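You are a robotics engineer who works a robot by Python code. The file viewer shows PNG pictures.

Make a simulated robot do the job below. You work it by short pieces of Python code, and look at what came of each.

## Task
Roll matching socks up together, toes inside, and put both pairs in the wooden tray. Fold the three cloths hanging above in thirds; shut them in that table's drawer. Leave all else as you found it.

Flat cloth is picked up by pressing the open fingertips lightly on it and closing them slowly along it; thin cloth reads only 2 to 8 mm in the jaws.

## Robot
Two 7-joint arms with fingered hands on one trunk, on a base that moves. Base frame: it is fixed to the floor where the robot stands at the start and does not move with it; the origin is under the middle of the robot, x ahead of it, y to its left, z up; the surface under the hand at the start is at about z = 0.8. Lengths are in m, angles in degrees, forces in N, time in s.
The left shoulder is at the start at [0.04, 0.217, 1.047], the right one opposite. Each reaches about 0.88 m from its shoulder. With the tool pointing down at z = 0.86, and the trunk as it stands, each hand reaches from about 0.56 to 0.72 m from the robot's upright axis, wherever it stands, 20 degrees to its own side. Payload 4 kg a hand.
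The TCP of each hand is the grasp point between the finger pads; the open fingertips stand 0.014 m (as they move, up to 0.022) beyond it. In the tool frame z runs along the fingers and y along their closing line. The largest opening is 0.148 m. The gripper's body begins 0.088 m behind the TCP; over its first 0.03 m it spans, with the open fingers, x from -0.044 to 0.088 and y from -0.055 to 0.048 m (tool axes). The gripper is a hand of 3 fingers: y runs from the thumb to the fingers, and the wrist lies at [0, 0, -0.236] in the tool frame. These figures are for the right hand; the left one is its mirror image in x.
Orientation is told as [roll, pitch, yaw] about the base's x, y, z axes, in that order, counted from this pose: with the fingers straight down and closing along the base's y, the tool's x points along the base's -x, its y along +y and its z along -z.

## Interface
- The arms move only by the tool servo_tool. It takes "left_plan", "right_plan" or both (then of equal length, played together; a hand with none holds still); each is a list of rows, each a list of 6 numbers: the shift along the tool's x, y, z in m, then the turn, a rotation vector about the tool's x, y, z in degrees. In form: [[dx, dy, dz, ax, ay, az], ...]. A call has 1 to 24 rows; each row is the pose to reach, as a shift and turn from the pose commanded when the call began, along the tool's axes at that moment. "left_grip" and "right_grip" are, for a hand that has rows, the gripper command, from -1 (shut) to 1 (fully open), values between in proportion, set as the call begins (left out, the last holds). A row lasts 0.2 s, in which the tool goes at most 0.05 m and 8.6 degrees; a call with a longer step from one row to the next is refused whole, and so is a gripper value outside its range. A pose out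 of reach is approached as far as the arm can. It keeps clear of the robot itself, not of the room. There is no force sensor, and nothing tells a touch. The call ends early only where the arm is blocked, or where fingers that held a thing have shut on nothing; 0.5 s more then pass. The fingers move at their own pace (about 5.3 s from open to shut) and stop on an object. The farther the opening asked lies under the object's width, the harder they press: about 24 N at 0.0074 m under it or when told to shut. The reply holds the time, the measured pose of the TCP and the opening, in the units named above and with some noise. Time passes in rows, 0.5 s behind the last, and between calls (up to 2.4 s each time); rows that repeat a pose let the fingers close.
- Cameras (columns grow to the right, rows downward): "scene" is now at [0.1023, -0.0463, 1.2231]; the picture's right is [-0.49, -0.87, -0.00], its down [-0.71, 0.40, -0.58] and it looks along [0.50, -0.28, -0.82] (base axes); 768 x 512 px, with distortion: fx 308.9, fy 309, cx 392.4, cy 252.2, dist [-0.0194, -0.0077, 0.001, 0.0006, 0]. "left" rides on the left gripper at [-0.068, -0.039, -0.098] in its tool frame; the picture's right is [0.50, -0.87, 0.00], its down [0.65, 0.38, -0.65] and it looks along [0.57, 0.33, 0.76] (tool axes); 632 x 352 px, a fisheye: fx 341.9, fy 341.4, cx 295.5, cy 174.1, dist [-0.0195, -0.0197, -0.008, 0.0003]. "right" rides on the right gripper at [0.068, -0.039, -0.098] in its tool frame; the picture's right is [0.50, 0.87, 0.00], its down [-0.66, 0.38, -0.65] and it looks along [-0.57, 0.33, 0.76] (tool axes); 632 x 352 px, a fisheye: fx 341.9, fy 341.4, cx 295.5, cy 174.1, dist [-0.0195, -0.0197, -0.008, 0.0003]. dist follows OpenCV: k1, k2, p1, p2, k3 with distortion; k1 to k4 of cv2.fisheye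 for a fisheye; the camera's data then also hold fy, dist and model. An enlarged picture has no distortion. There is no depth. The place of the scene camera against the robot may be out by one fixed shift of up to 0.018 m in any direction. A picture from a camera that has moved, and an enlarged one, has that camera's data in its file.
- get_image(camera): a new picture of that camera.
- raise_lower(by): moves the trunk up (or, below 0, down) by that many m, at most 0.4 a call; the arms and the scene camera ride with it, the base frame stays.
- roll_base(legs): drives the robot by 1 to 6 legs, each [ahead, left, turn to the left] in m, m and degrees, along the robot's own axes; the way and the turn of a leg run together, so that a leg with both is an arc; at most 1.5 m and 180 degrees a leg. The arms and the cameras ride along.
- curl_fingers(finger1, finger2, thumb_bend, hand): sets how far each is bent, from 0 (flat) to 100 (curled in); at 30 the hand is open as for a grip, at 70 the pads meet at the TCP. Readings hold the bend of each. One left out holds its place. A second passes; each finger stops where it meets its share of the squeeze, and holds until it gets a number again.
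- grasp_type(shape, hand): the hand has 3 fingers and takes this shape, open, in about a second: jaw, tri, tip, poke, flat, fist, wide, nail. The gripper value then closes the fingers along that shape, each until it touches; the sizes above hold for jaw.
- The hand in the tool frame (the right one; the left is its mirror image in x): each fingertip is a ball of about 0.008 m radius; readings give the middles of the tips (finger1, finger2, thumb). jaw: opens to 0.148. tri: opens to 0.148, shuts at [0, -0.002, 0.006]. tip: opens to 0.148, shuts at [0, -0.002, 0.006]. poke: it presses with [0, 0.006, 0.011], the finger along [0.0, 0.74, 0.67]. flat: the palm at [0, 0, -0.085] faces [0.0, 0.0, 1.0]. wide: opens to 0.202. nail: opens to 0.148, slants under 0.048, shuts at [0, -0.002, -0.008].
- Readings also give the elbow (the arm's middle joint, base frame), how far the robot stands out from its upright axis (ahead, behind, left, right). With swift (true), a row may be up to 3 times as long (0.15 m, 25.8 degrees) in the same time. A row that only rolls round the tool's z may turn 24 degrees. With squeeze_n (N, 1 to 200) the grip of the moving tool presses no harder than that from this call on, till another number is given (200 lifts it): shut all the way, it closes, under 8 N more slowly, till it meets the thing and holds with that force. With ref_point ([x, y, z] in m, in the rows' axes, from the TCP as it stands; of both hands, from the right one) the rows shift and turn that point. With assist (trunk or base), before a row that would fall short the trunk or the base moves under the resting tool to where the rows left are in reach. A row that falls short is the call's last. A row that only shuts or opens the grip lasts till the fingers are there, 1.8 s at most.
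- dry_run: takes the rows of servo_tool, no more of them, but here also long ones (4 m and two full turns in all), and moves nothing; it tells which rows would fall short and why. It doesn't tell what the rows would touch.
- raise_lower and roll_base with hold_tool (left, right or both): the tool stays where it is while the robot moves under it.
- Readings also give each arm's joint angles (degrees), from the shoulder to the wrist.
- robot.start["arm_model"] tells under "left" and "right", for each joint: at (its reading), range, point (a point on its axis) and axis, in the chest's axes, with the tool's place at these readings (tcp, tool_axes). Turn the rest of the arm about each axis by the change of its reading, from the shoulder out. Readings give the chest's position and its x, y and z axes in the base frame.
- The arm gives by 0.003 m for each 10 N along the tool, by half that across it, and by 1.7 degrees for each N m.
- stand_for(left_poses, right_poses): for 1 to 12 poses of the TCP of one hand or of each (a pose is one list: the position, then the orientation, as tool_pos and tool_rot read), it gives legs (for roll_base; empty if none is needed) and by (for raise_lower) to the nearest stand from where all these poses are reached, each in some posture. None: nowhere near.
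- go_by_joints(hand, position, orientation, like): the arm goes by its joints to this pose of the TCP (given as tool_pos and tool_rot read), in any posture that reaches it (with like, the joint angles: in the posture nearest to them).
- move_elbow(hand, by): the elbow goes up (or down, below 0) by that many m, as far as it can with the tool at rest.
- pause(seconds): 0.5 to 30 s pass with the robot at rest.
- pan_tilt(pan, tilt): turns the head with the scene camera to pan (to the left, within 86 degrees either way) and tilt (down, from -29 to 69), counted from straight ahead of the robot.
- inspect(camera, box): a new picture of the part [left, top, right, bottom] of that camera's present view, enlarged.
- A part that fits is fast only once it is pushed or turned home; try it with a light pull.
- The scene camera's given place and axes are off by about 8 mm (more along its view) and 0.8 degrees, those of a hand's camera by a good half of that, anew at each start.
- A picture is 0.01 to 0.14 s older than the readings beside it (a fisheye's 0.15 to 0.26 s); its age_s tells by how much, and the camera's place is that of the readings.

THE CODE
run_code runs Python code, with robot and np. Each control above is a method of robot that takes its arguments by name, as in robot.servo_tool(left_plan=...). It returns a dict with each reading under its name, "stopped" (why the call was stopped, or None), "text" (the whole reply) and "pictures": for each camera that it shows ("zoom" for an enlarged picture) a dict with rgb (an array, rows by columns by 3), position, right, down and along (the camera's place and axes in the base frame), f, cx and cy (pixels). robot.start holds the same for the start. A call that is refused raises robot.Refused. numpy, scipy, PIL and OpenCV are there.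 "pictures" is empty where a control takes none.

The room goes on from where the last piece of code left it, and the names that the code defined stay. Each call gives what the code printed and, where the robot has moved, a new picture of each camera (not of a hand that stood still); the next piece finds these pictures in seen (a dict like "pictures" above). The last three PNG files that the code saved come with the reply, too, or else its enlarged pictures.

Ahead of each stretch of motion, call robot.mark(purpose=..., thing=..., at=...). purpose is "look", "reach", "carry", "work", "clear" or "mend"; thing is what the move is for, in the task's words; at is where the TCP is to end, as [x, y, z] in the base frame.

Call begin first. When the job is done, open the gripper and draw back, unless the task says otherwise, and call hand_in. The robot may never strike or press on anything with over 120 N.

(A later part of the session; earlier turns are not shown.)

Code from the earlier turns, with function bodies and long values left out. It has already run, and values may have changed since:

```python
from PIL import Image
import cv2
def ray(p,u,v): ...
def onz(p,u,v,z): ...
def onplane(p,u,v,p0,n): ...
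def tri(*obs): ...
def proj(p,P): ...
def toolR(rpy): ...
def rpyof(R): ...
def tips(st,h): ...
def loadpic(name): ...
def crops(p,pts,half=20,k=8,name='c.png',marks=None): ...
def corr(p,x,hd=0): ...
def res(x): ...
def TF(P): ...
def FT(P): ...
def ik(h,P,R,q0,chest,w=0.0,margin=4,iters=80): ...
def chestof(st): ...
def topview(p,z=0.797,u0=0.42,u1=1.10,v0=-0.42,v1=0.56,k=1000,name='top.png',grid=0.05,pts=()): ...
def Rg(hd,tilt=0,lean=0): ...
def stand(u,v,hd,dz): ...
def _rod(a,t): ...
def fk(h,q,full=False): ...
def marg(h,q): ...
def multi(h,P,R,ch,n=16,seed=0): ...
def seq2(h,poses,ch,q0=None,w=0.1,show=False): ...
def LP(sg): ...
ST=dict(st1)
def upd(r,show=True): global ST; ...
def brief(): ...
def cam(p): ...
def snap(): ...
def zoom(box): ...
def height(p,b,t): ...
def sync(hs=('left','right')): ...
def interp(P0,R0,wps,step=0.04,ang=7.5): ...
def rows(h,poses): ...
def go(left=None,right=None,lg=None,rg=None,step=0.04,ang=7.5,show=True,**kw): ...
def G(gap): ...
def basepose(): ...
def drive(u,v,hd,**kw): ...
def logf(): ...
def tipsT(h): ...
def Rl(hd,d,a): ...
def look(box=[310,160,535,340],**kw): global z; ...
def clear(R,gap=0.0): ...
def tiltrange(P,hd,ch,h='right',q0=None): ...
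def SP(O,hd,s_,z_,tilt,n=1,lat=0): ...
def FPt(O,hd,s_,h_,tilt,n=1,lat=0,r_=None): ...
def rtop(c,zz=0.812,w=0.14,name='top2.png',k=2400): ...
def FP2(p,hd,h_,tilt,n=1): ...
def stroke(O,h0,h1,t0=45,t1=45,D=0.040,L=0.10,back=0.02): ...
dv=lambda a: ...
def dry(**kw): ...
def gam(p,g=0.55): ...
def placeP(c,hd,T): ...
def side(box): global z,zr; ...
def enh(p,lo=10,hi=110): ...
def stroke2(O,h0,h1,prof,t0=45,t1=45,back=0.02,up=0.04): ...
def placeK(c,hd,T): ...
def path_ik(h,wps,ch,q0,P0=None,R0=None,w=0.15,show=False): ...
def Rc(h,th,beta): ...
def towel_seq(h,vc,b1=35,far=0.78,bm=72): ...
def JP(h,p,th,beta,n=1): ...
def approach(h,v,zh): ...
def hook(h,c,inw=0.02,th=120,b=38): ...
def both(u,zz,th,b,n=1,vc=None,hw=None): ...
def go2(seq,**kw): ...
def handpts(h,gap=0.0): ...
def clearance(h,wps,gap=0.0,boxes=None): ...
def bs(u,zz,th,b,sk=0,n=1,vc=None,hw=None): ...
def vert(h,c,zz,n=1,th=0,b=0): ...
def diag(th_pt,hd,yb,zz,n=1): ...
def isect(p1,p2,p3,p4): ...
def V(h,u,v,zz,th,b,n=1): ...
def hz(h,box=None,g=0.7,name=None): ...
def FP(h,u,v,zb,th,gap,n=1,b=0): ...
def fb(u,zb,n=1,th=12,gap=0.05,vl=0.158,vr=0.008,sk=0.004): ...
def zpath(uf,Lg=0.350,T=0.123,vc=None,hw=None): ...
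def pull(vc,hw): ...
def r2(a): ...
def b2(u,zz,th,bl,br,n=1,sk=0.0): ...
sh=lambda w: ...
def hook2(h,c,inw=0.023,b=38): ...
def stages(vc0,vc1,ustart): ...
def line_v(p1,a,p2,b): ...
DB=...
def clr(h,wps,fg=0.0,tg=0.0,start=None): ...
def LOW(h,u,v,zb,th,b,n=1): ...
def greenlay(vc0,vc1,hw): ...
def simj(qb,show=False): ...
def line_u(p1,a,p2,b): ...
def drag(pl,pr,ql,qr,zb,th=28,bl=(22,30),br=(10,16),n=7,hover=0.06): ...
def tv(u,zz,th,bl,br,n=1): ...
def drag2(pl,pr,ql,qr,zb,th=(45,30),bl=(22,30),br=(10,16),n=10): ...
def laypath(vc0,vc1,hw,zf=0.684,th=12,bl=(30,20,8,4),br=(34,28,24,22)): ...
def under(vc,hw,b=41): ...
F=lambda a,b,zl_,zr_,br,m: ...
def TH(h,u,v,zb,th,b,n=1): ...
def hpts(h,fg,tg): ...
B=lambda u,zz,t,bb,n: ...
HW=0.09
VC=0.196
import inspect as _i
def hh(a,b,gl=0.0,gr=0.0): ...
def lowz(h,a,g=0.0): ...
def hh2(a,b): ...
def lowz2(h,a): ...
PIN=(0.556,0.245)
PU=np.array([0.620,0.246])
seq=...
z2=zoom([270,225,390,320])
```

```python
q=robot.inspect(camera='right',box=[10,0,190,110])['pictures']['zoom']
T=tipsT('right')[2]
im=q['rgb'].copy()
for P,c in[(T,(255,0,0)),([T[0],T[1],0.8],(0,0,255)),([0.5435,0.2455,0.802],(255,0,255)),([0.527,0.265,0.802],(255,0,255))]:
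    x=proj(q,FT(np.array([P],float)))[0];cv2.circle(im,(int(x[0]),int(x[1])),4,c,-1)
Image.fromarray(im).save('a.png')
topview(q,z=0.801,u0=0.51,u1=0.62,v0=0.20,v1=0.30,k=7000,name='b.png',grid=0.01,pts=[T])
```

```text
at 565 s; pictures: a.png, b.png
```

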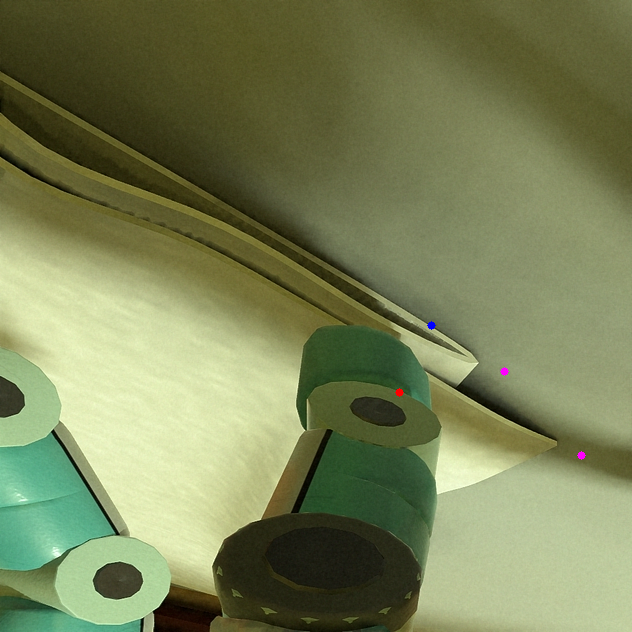

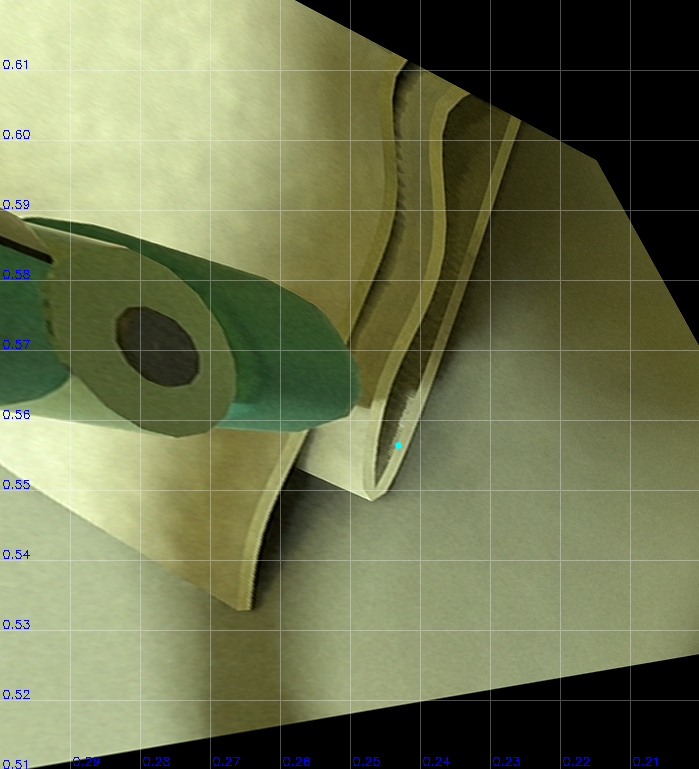

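```python
PIN=(0.557,0.2478);PE=PU+[0.022,-0.004]
Pn=lambda zz,n:TH('right',*PIN,zz,-8,27,n)
seq=[(LOW('left',*PU,0.807,10,27,2),Pn(0.802,2)),(LOW('left',*PU,0.7997,10,27,3),Pn(0.7975,3)),(LOW('left',*PE,0.7997,10,27,6),Pn(0.7975,6)),(LOW('left',*PE,0.7997,10,27,2),Pn(0.7975,2)),(LOW('left',PE[0],PE[1]+0.004,0.835,11,27,2),Pn(0.7975,2))]
print([hh2(*s) for s in seq])
robot.mark(purpose='work',thing='white cloth',at=list(FT(seq[2][0][0])))
r=go2(seq)
print(np.round(tipsT('left'),4),np.round(tipsT('right'),4))
z2=zoom([215,215,365,315]);Image.fromarray(z2['rgb']).save('a.png')
hz('right',[0,0,220,140],0.8,'b.png');hz('left',[100,0,440,200],1.0,'c.png')
```

```text
[(0.018, 4, 0), (0.017, 4, 0), (0.039, 4, 0), (0.039, 4, 0), (0.05, 4, 0)]
['every row is in reach']
t 568.5 stopped None base [-0.062  0.088] 0.0 chest z 1.1456
  left [0.6461 0.2414 0.8535] [-12.4, 26.3, 47.3] gap 0.0756 [69.0, 69.0, 32.0] q [  78   21  -76   39 -105   84  -14] el [0.33 0.4  1.08]
  right [0.4739 0.2452 0.8234] [8.3, -26.6, 49.3] gap 0.0771 [69.0, 69.0, 30.0] q [  76   -3  -86   58 -107   80   34] el [ 0.33 -0.09  1.06]
  err {'left': array([ 0.0009, -0.0001,  0.0007]), 'right': array([ 0.0014, -0.0004,  0.0015])}
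[[0.643  0.2452 0.8438]
 [0.6412 0.2319 0.8503]
 [0.7316 0.2395 0.8652]] [[0.4676 0.2401 0.8148]
 [0.4694 0.2555 0.8218]
 [0.5601 0.2479 0.8078]]
at 568 s; pictures: scene, right, left, a.png, b.png, c.png
```

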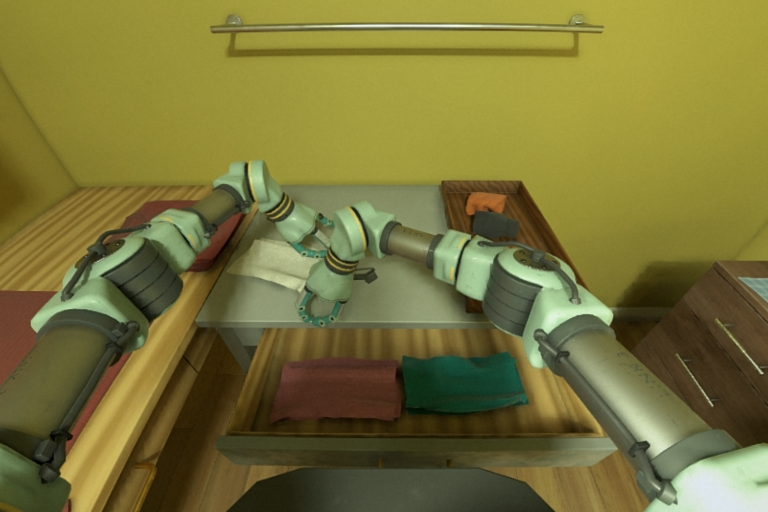

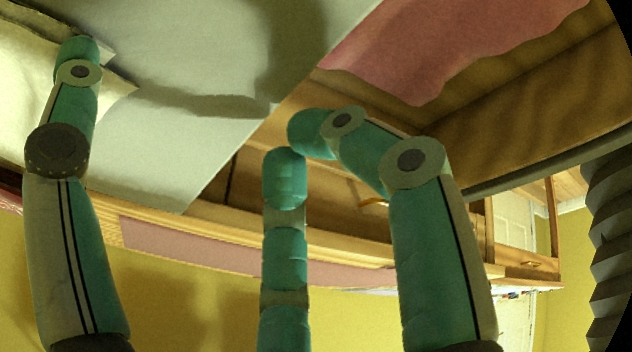

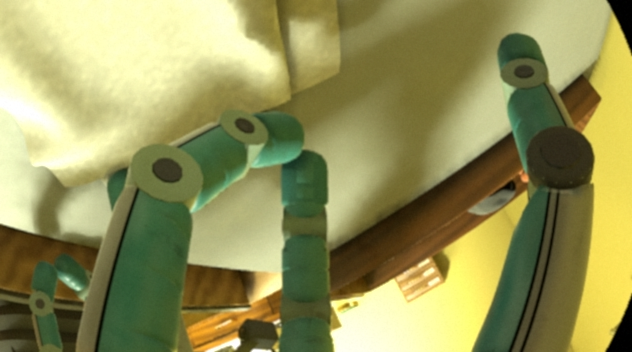

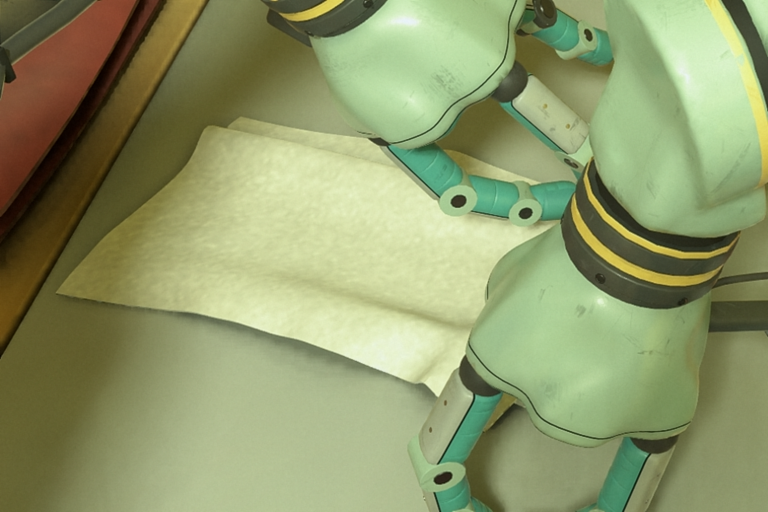

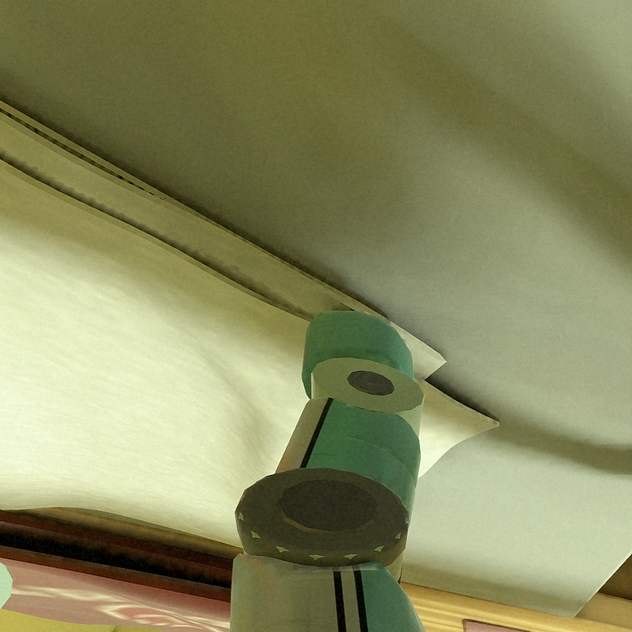

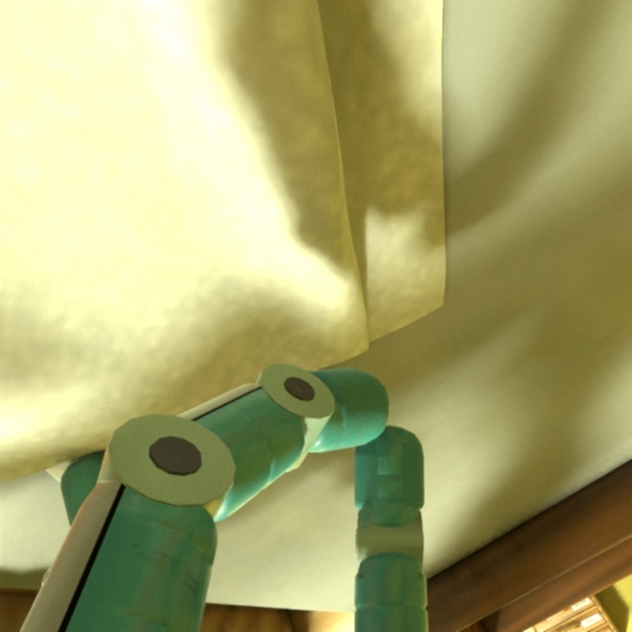

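```python
topview(z2,z=0.805,u0=0.46,u1=0.80,v0=0.13,v1=0.55,k=2400,name='a.png')
q=robot.inspect(camera='right',box=[10,0,190,110])['pictures']['zoom']
topview(q,z=0.801,u0=0.51,u1=0.62,v0=0.20,v1=0.30,k=7000,name='b.png',grid=0.01,pts=[tipsT('right')[2]])
q=robot.get_image(camera='left')['pictures']['left']
topview(gam(q,1.6),z=0.803,u0=0.50,u1=0.72,v0=0.16,v1=0.36,k=4000,name='c.png',grid=0.01)
```

```text
at 568 s; pictures: a.png, b.png, c.png
```

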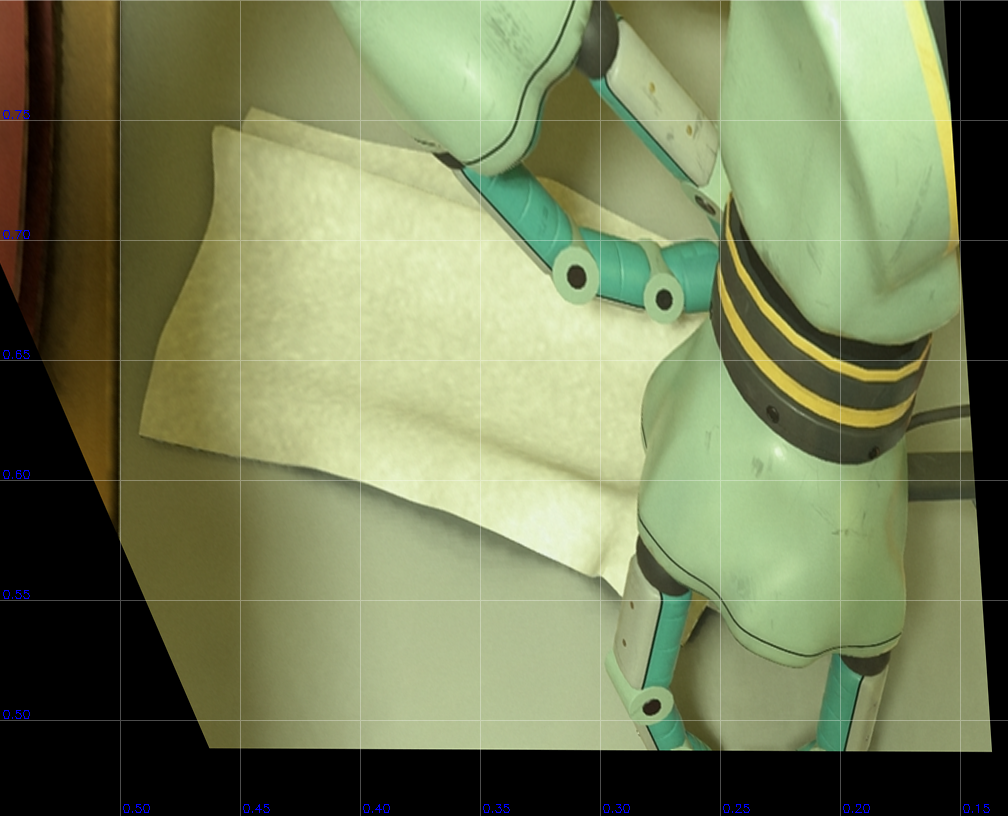

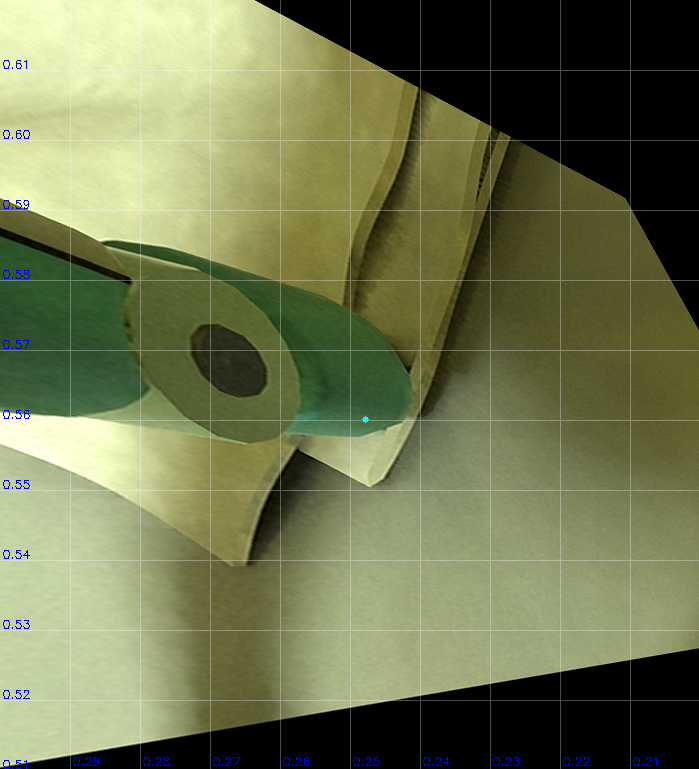

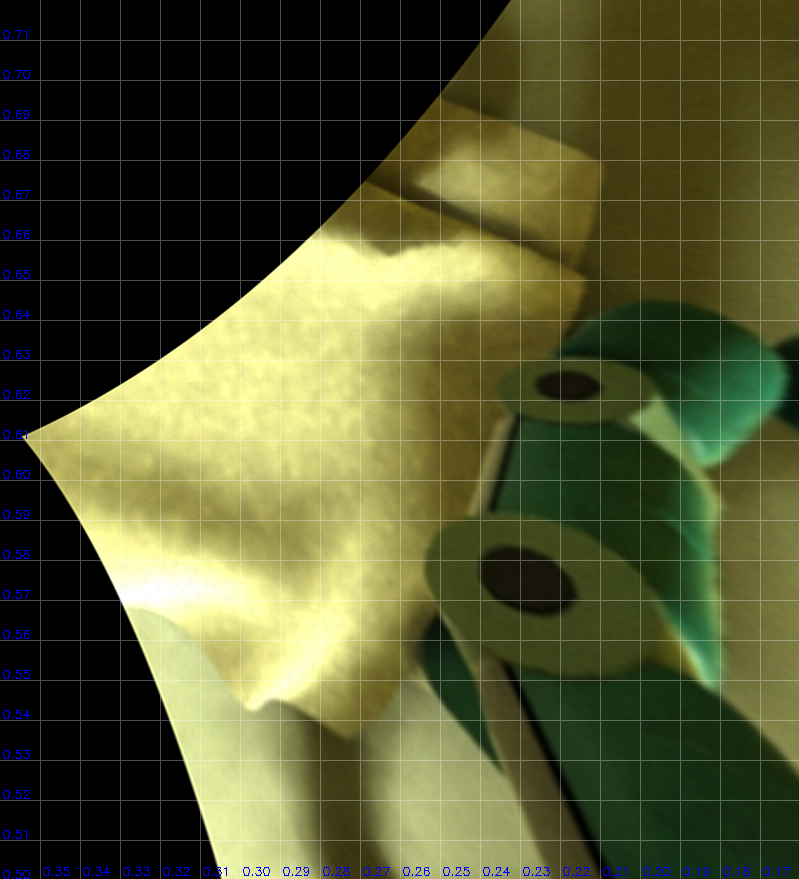

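```python
old=PIN;PIN=(0.5555,0.2440)
seq=[(LOW('left',0.630,0.25,0.83,10,27,1),TH('right',*old,0.808,-8,27,1)),(LOW('left',*PU,0.815,10,27,2),Pn(0.808,2)),(LOW('left',*PU,0.805,10,27,1),Pn(0.801,1)),(LOW('left',*PU,0.7997,10,27,3),Pn(0.7975,3)),(LOW('left',*PE,0.7997,10,27,6),Pn(0.7975,6)),(LOW('left',*PE,0.7997,10,27,2),Pn(0.7975,2)),(LOW('left',PE[0],PE[1]+0.004,0.835,11,27,2),Pn(0.7975,2))]
robot.mark(purpose='work',thing='white cloth',at=list(FT(seq[4][0][0])))
r=go2(seq)
print(np.round(tipsT('left'),4),np.round(tipsT('right'),4))
z2=zoom([215,215,365,315]);Image.fromarray(z2['rgb']).save('a.png')
q=robot.inspect(camera='right',box=[10,0,190,110])['pictures']['zoom']
topview(q,z=0.801,u0=0.51,u1=0.62,v0=0.20,v1=0.30,k=7000,name='b.png',grid=0.01,pts=[tipsT('right')[2]])
q=robot.get_image(camera='left')['pictures']['left']
topview(gam(q,1.6),z=0.803,u0=0.50,u1=0.72,v0=0.16,v1=0.36,k=4000,name='c.png',grid=0.01)
```

```text
['every row is in reach']
t 572.4 stopped None base [-0.062  0.088] 0.0 chest z 1.1456
  left [0.6455 0.2419 0.853 ] [-12.3, 26.4, 47.3] gap 0.0756 [69.0, 69.0, 32.0] q [  78   21  -76   39 -104   84  -14] el [0.33 0.4  1.08]
  right [0.4723 0.2413 0.8233] [8.4, -26.6, 49.3] gap 0.077 [69.0, 69.0, 30.0] q [  76   -2  -86   59 -107   80   35] el [ 0.33 -0.09  1.06]
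  err {'left': array([0.0003, 0.0003, 0.0002]), 'right': array([ 0.0013, -0.0004,  0.0014])}
[[0.6424 0.2456 0.8433]
 [0.6406 0.2324 0.8498]
 [0.7311 0.2399 0.8646]] [[0.466  0.2363 0.8147]
 [0.4678 0.2516 0.8217]
 [0.5568 0.2437 0.8072]]
at 572 s; pictures: scene, right, a.png, b.png, c.png
```

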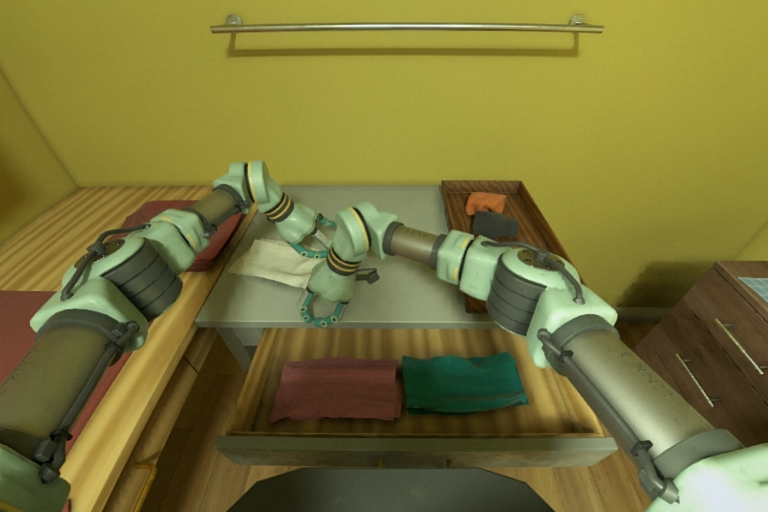

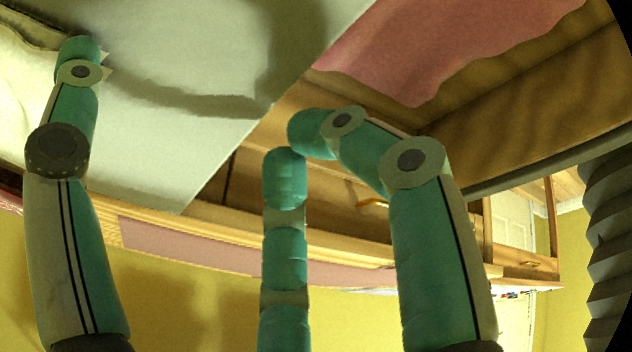

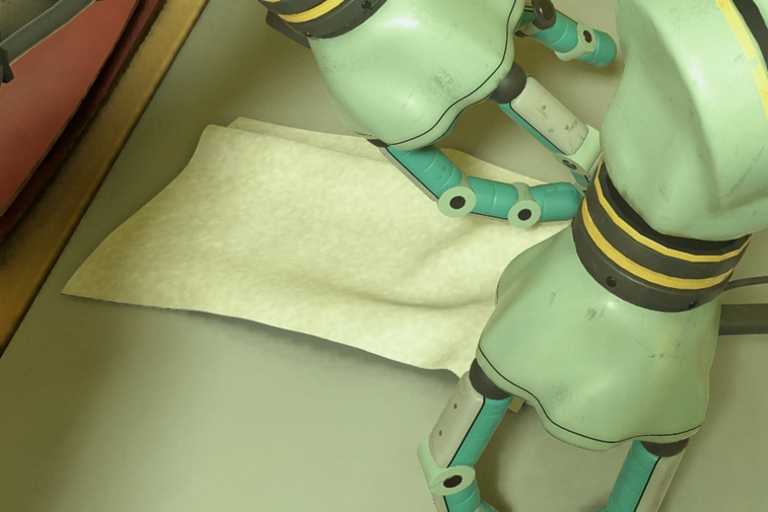

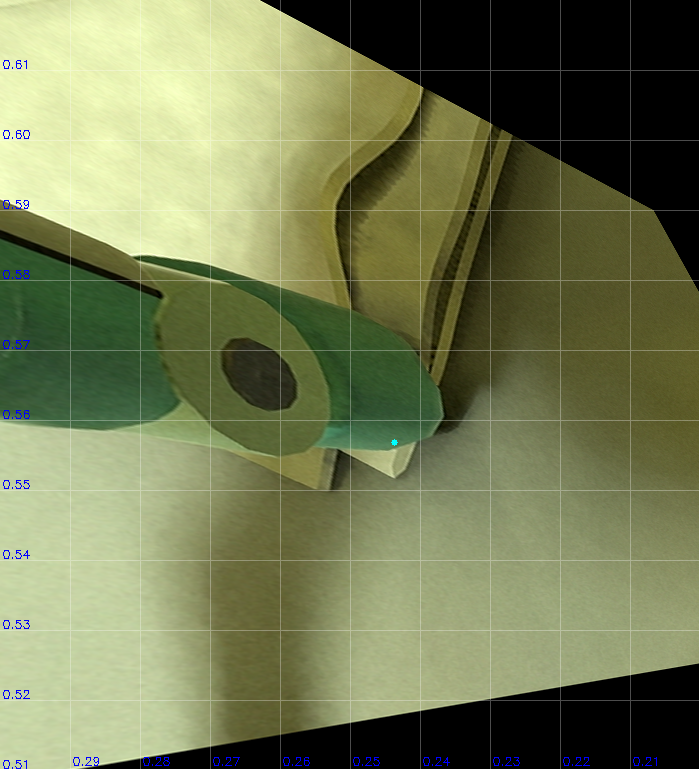

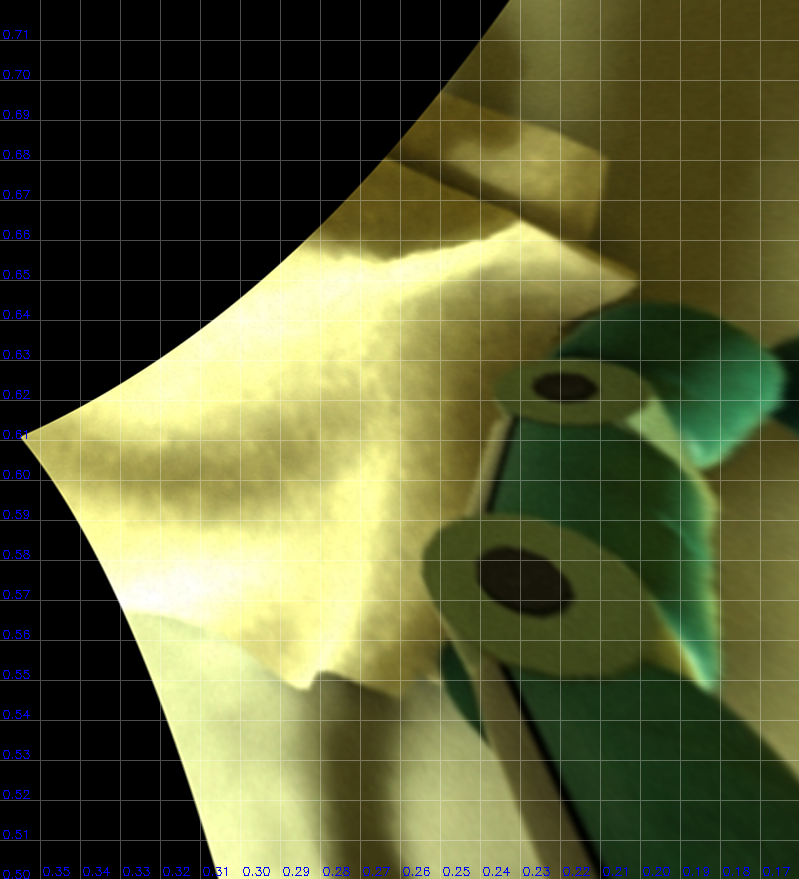

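```python
pl=np.array([0.660,0.432]);pr=np.array([0.597,0.262]);ql=np.array([0.485,VC+HW]);qr=np.array([0.485,VC-HW])
D=drag2(pl,pr,ql,qr,0.7995,th=(38,30),bl=(22,30),br=(12,18),n=12)
pre=[(LOW('left',0.648,0.29,0.85,14,26,2),TH('right',0.556,0.24,0.835,-6,26,2)),(LOW('left',pl[0]-0.005,pl[1],0.855,38,22,4),LOW('right',pr[0]-0.02,pr[1]-0.01,0.86,38,12,4))]
U=under(VC,HW)
B=lambda u,zz,t,bb,n=2: both(u,zz,t,bb,n)
allp=pre+D[1:]+U[:2]+[B(0.432,0.749,53,42),B(0.461,0.748,59,41),B(0.460,0.793,60,41)]
print([hh2(*s)[0] for s in allp])
dry(left=[s[0] for s in allp],right=[s[1] for s in allp])
print(clr('left',[s[0] for s in allp],0,0.08),clr('right',[s[1] for s in allp],0,0.08))
ch=(np.array(ST['chest position']),np.array(ST['chest axes']).T)
for k,h in enumerate(('left','right')): print(path_ik(h,[s[k] for s in allp],ch,ST[h+'_joint angles']))
```

```text
[0.063, 0.116, 0.101, 0.101, 0.109, 0.109, 0.109, 0.146, 0.15, 0.147, 0.146, 0.146]
['every row is in reach']
{'wallL': -0.015, 'top': -0.002, 'wood': 0.015} {'front': 0.016, 'top': 0.0}
(29, array([ 53,  63, -92, 107, -67,  -9, -23]), np.float64(0.99))
(-11, array([  13,   15,  -32,  111, -162,   53,   -2]), np.float64(0.81))
at 572 s; pictures: scene
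```

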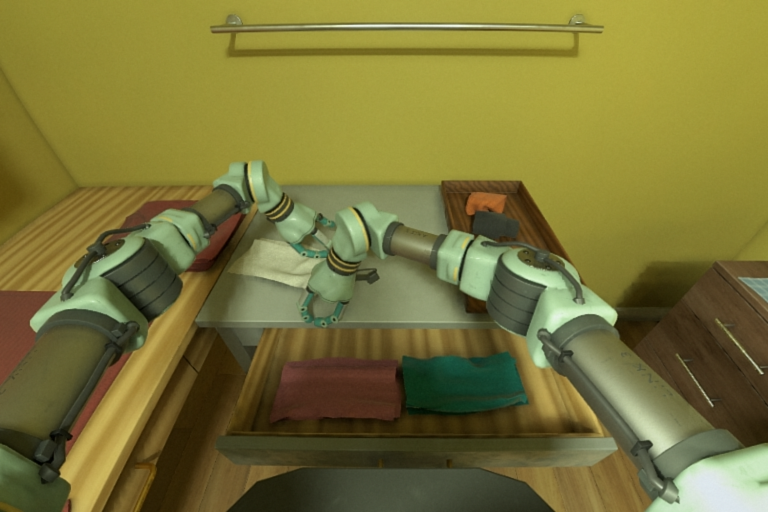

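```python
def scoop(vc,hw=0.09,bl=41,br=41):
    F=lambda u,zz,t,db,n:(JP('left',[u,vc+hw,zz],t,bl+db,n),JP('right',[u,vc-hw,zz],t,br+db,n))
    return [F(0.43,0.845,36,0,3),F(0.405,0.80,46,5,2),F(0.432,0.749,53,1,3),F(0.461,0.748,59,0,3),F(0.4605,0.757,59,0,2),F(0.460,0.793,60,0,3)]
DB['cloths']=([0.31,-0.21,0.684],[0.47,0.33,0.705])
for vc,bl in[(0.17,41),(0.16,41),(0.15,41),(0.14,41),(0.17,34),(0.16,34)]:
    S=scoop(vc,0.09,bl)
    st=lambda k:(FT(S[0][k][0]),S[0][k][1])
    print(vc,bl,clr('left',[s[0] for s in S],0,0.08,st(0)),clr('right',[s[1] for s in S],0,0.08,st(1)))
    qr=np.array([0.485,vc-0.09]);ql=np.array([0.485,vc+0.09])
    D=drag2(pl,pr,ql,qr,0.7995,th=(38,30),bl=(22,30),br=(12,18),n=12)
    allp=pre+D[1:]+S
    for k,h in enumerate(('left','right')): print('   ',path_ik(h,[s[k] for s in allp],ch,ST[h+'_joint angles']))
```

```text
0.17 41 {'front': 0.023, 'wallL': -0.015, 'top': 0.001, 'cloths': 0.02} {'front': 0.016, 'top': 0.001, 'cloths': 0.02}
    (27, array([  21,   54,  -47,  109, -124,   19,    7]), np.float64(0.94))
    (2, array([  14,   19,  -32,  112, -160,   51,   -1]), np.float64(0.81))
0.16 41 {'front': 0.019, 'wallL': -0.007, 'top': 0.001, 'cloths': 0.02} {'front': 0.016, 'top': 0.001, 'tray': 0.026, 'cloths': 0.02}
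    (26, array([  20,   52,  -45,  110, -128,   21,    7]), np.float64(0.93))
    (2, array([  14,   22,  -33,  112, -158,   49,    0]), np.float64(0.82))
0.15 41 {'front': 0.017, 'wallL': -0.0, 'top': 0.001, 'cloths': 0.02} {'front': 0.016, 'top': 0.001, 'tray': 0.022, 'cloths': 0.02}
    (25, array([  19,   50,  -43,  110, -131,   24,    8]), np.float64(0.92))
    (2, array([  14,   24,  -33,  112, -157,   48,    2]), np.float64(0.82))
0.14 41 {'front': 0.016, 'wallL': 0.007, 'top': 0.001, 'cloths': 0.02} {'front': 0.016, 'top': 0.001, 'tray': 0.02, 'cloths': 0.02}
    (25, array([  18,   48,  -41,  111, -134,   26,    8]), np.float64(0.91))
    (3, array([  14,   26,  -34,  112, -155,   46,    3]), np.float64(0.83))
0.17 34 {'front': 0.02, 'wallL': -0.008, 'top': 0.004, 'cloths': 0.024} {'front': 0.016, 'top': 0.001, 'cloths': 0.02}
    (10, array([  10,   44,  -29,  115, -145,   37,    7]), np.float64(0.88))
    (2, array([  14,   19,  -32,  112, -160,   51,   -1]), np.float64(0.81))
0.16 34 {'front': 0.02, 'wallL': 0.002, 'top': 0.004, 'cloths': 0.024} {'front': 0.016, 'top': 0.001, 'tray': 0.026, 'cloths': 0.02}
    (8, array([  10,   42,  -28,  115, -147,   39,    7]), np.float64(0.87))
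    (2, array([  14,   22,  -33,  112, -158,   49,    0]), np.float64(0.82))
at 572 s; pictures: none, as the robot has not moved
```

```python
robot.mark(purpose='reach',thing='white cloth',at=list(FT(pre[-1][0][0])))
r=go2(pre)
z2=zoom([205,205,375,318]);topview(z2,z=0.803,u0=0.46,u1=0.80,v0=0.13,v1=0.55,k=2400,name='a.png',pts=[pl,pr])
q=robot.get_image(camera='right')['pictures']['right']
topview(gam(q,1.2),z=0.803,u0=0.48,u1=0.78,v0=0.16,v1=0.52,k=2800,name='b.png',grid=0.05,pts=[pl,pr])
q=robot.get_image(camera='left')['pictures']['left']
topview(gam(q,1.4),z=0.803,u0=0.48,u1=0.78,v0=0.16,v1=0.52,k=2800,name='c.png',grid=0.05,pts=[pl,pr])
```

```text
['every row is in reach']
t 575.3 stopped None base [-0.062  0.088] 0.0 chest z 1.1456
  left [0.6532 0.4273 0.8738] [-40.4, 17.2, 39.0] gap 0.0756 [69.0, 69.0, 32.0] q [  68   47  -66   63 -104   58  -17] el [0.24 0.55 1.06]
  right [0.5766 0.2578 0.8771] [-38.6, -9.3, 60.4] gap 0.0766 [69.0, 69.0, 30.0] q [  87   -9 -102   67 -147   71   67] el [ 0.33 -0.05  1.12]
  err {'left': array([-0.0005,  0.0005,  0.001 ]), 'right': array([ 0.0003, -0.0008,  0.0001])}
at 575 s; pictures: scene, right, left, a.png, b.png, c.png
```

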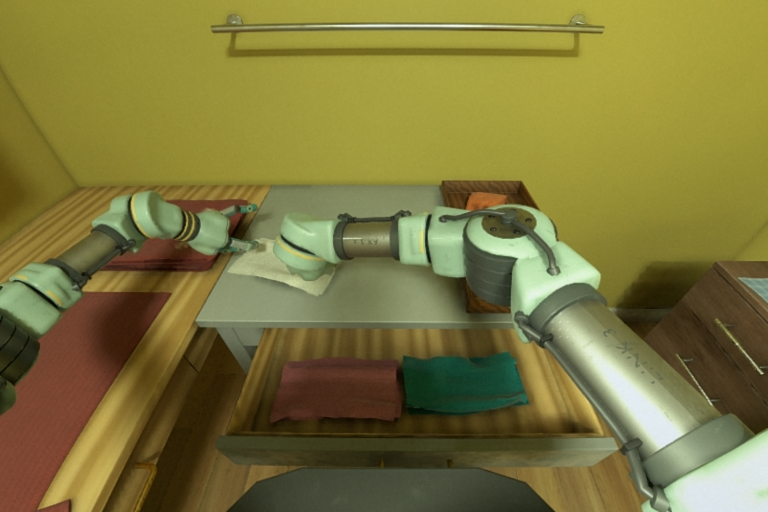

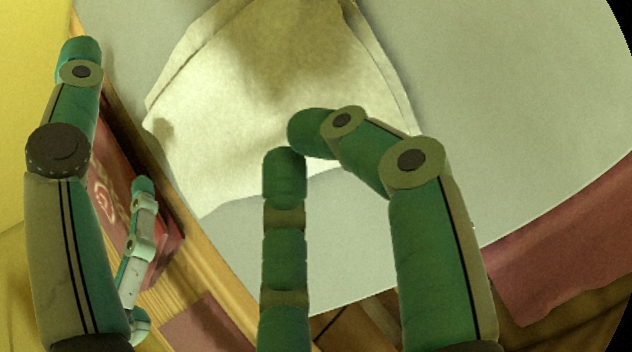

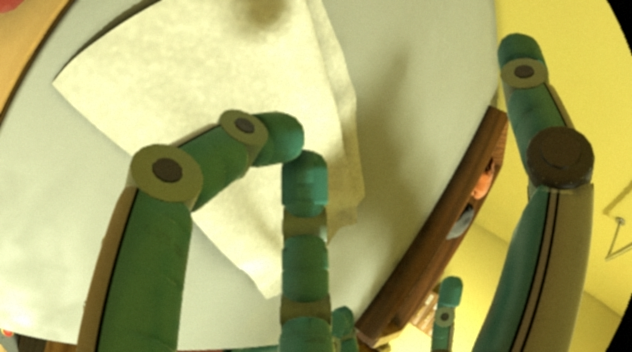

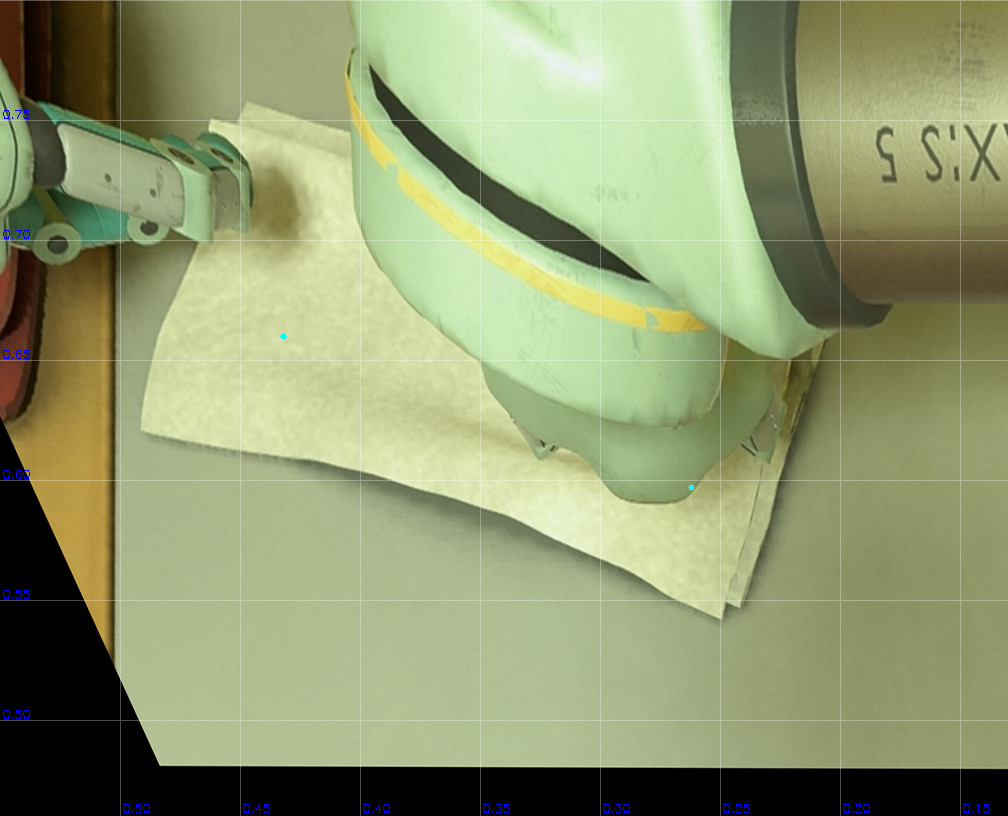

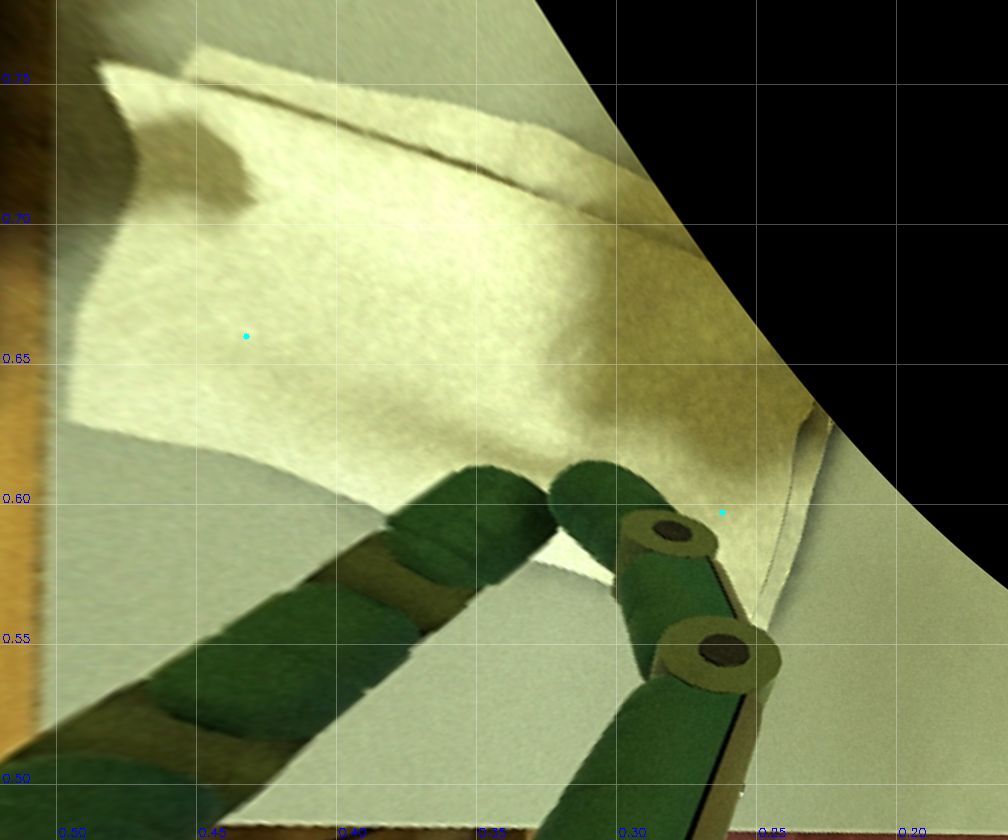

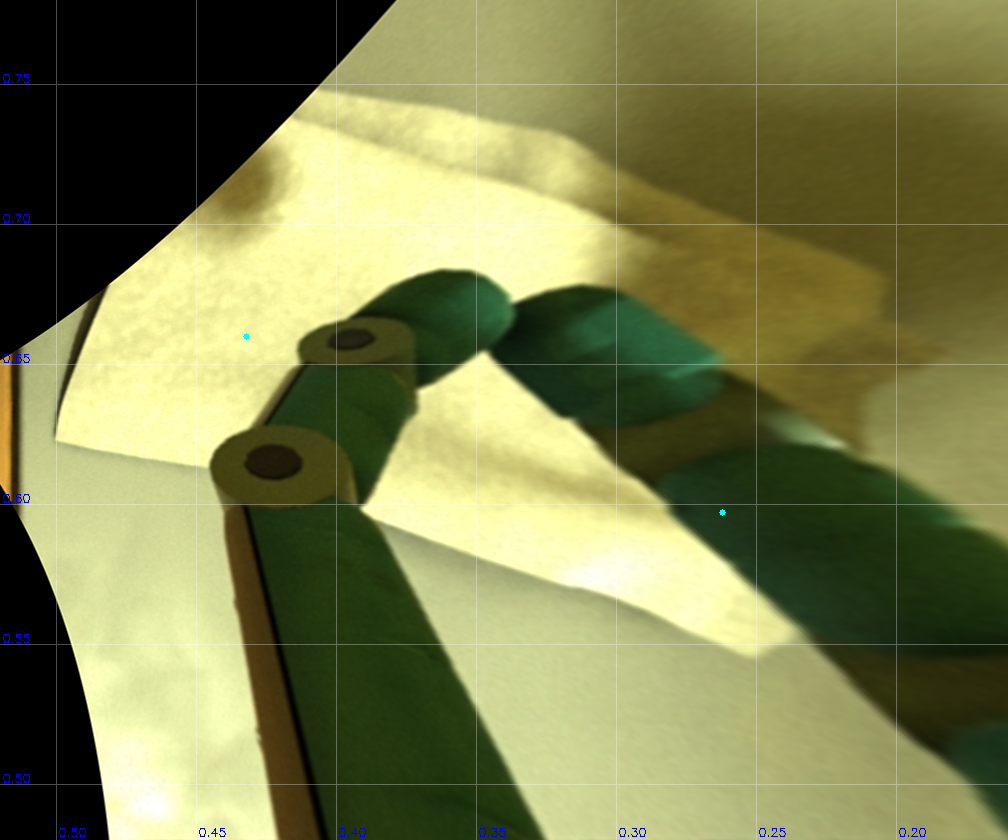

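```python
vc=0.125
pl=np.array([0.667,0.440]);pr=np.array([0.609,0.269])
F=lambda p,q,zz,th,bl,br,m:(LOW('left',p[0],p[1],zz,th,bl,m),LOW('right',q[0],q[1],zz,th,br,m))
def pair(u,v,ang):
    e=np.array([np.sin(np.radians(ang)),np.cos(np.radians(ang))])*0.0903;return np.array([u,v])+e,np.array([u,v])-e
zb=0.7995
seq=[F(pl,pr,zb+0.007,38,22,12,3),F(pl,pr,zb,38,22,12,3),F(*pair(0.605,0.25,9),zb,35,24,14,7),F(*pair(0.565,0.155,2),zb,33,27,17,6),F(*pair(0.535,0.128,0),zb,31,29,19,3),F(*pair(0.485,vc,0),zb,30,30,21,5),F(*pair(0.485,vc,0),zb,30,30,21,2),F(*pair(0.483,vc,0),zb+0.04,30,31,24,2)]
S=scoop(vc)
allp=seq+S[:2]
print(clr('left',[s[0] for s in allp],0,0.08),clr('right',[s[1] for s in allp],0,0.08))
robot.mark(purpose='carry',thing='white cloth',at=list(FT(seq[-2][0][0])))
r=go2(seq,show=False)
robot.mark(purpose='reach',thing='white cloth',at=list(FT(S[1][0][0])))
r=go2(S[:1])
z2=zoom([270,250,450,370]);topview(z2,z=0.802,u0=0.40,u1=0.66,v0=-0.06,v1=0.32,k=2800,name='a.png')
```

```text
{'top': -0.002, 'wood': 0.022} {'top': 0.0}
['every row is in reach']
['every row is in reach']
t 585.6 stopped None base [-0.062  0.088] 0.0 chest z 1.145
  left [0.4311 0.2187 0.8516] [-44.0, 31.9, 26.2] gap 0.0756 [69.0, 69.0, 32.0] q [  47   57  -64  121 -130   45   34] el [0.15 0.59 1.  ]
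  right [0.4305 0.0301 0.8509] [-44.1, -32.0, 80.1] gap 0.0762 [69.0, 69.0, 30.0] q [  70   48  -94  122 -152   40   70] el [ 0.23 -0.38  1.05]
  err {'left': array([ 0.0005, -0.0003,  0.0006]), 'right': array([-0.0001, -0.0009, -0.0001])}
at 586 s; pictures: scene, right, left, a.png
```

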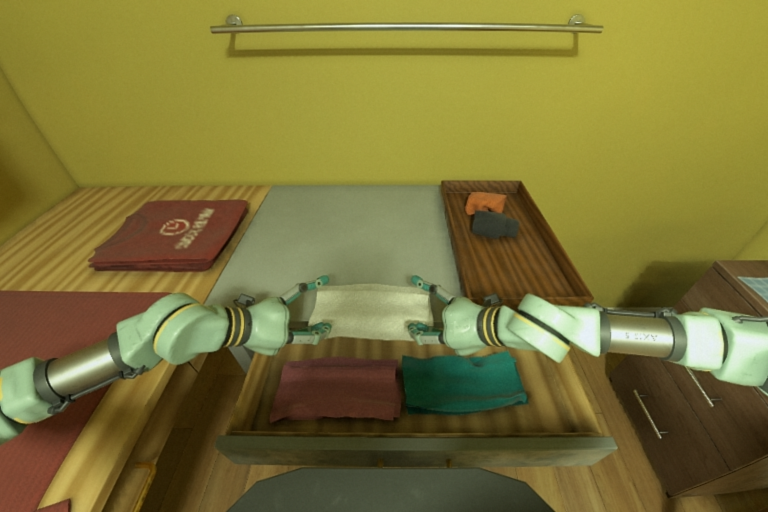

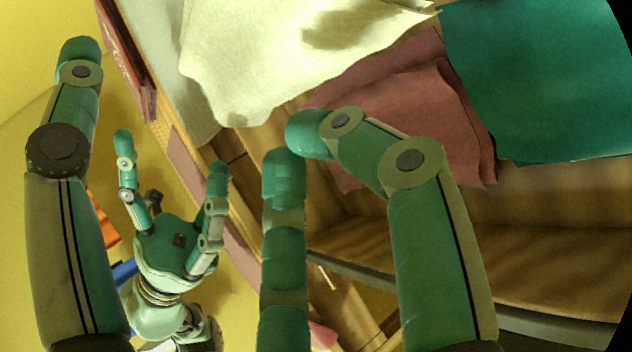

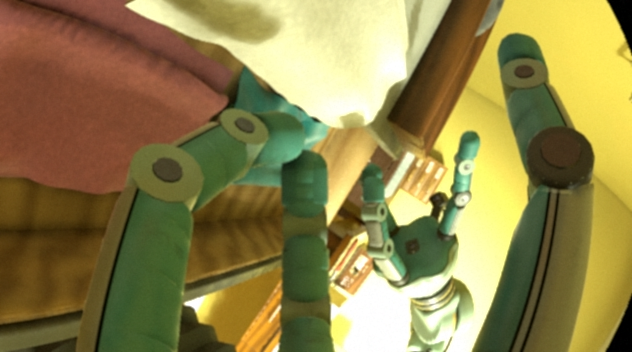

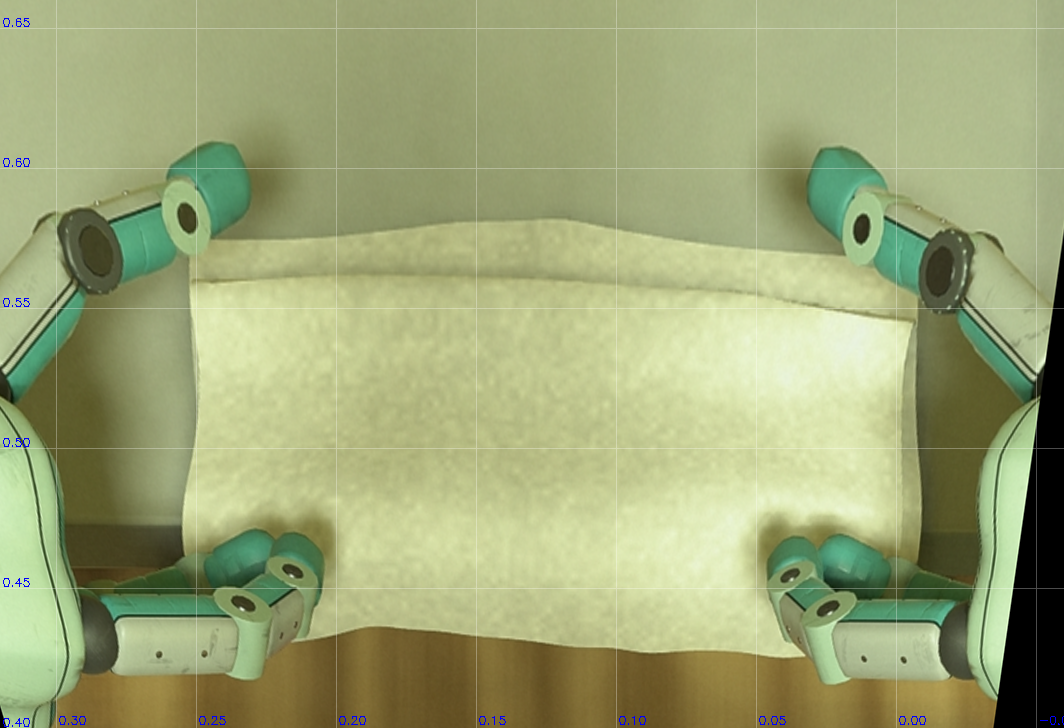

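```python
brief()
print(clr('left',[s[0] for s in S[1:]],0,0.08),clr('right',[s[1] for s in S[1:]],0,0.08))
dry(left=[s[0] for s in S[1:]],right=[s[1] for s in S[1:]])
hz('right',[170,0,470,170],1.0,'a.png');hz('left',[100,0,440,170],1.4,'b.png')
```

```text
t 585.6 stopped None base [-0.062  0.088] 0.0 chest z 1.145
  left [0.4311 0.2187 0.8516] [-44.0, 31.9, 26.2] gap 0.0756 [69.0, 69.0, 32.0] q [  47   57  -64  121 -130   45   34] el [0.15 0.59 1.  ]
  right [0.4305 0.0301 0.8509] [-44.1, -32.0, 80.1] gap 0.0762 [69.0, 69.0, 30.0] q [  70   48  -94  122 -152   40   70] el [ 0.23 -0.38  1.05]
{'front': 0.016, 'wallL': 0.019, 'top': 0.001, 'cloths': 0.02} {'front': 0.016, 'top': 0.001, 'tray': 0.019, 'cloths': 0.02}
['every row is in reach']
at 586 s; pictures: scene, a.png, b.png
```

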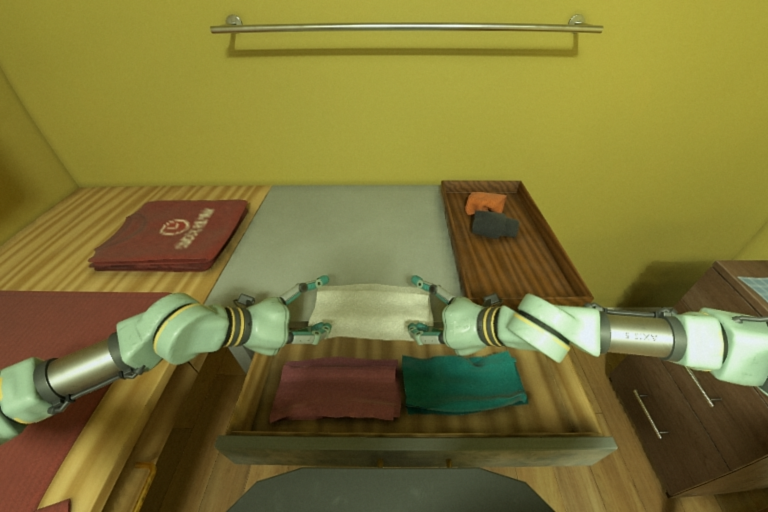

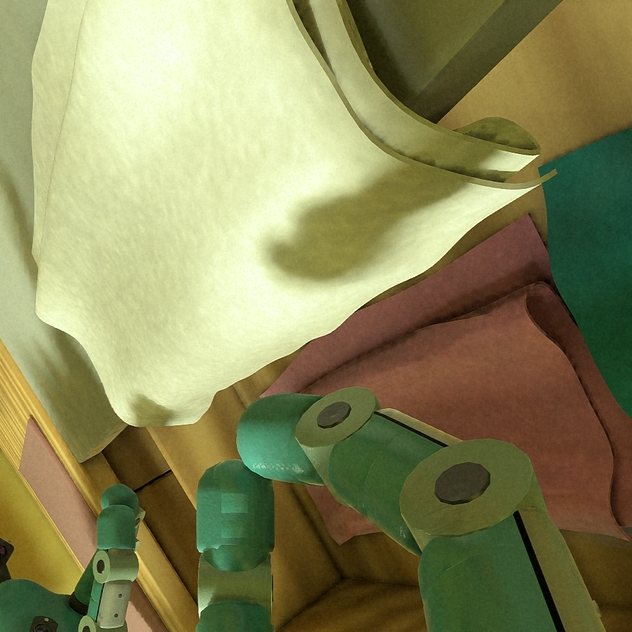

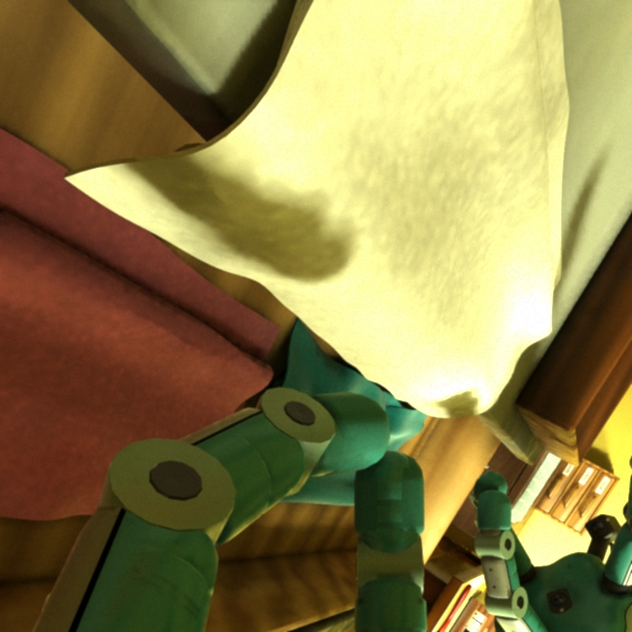

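```python
qr_=robot.inspect(camera='right',box=[170,0,470,170])['pictures']['zoom'];ql_=robot.inspect(camera='left',box=[100,0,440,170])['pictures']['zoom']
def onv(p,x,y,v):
    o,d=ray(p,x,y);o=TF(o);d=TF(d);return np.round(o+d*(v-o[1])/d[1],4)
for nm,x,y,v in[('hem',555,173,-0.002),('loop',540,151,-0.006),('loop low',497,118,-0.004),('bend',390,160,-0.002),('top',292,2,-0.002)]: print(nm,onv(qr_,x,y,v))
for nm,x,y,v in[('hem',66,179,0.256),('bend',235,128,0.255),('top',298,2,0.252)]: print(nm,onv(ql_,x,y,v))
```

```text
hem [ 0.455 -0.002  0.772]
loop [ 0.4595 -0.006   0.7792]
loop low [ 0.4689 -0.004   0.7833]
bend [ 0.4705 -0.002   0.8098]
top [ 0.5001 -0.002   0.8134]
hem [0.4526 0.256  0.7589]
bend [0.478  0.255  0.8003]
top [0.5066 0.252  0.7969]
at 586 s; pictures: 832_zoom.png, 833_zoom.png
```

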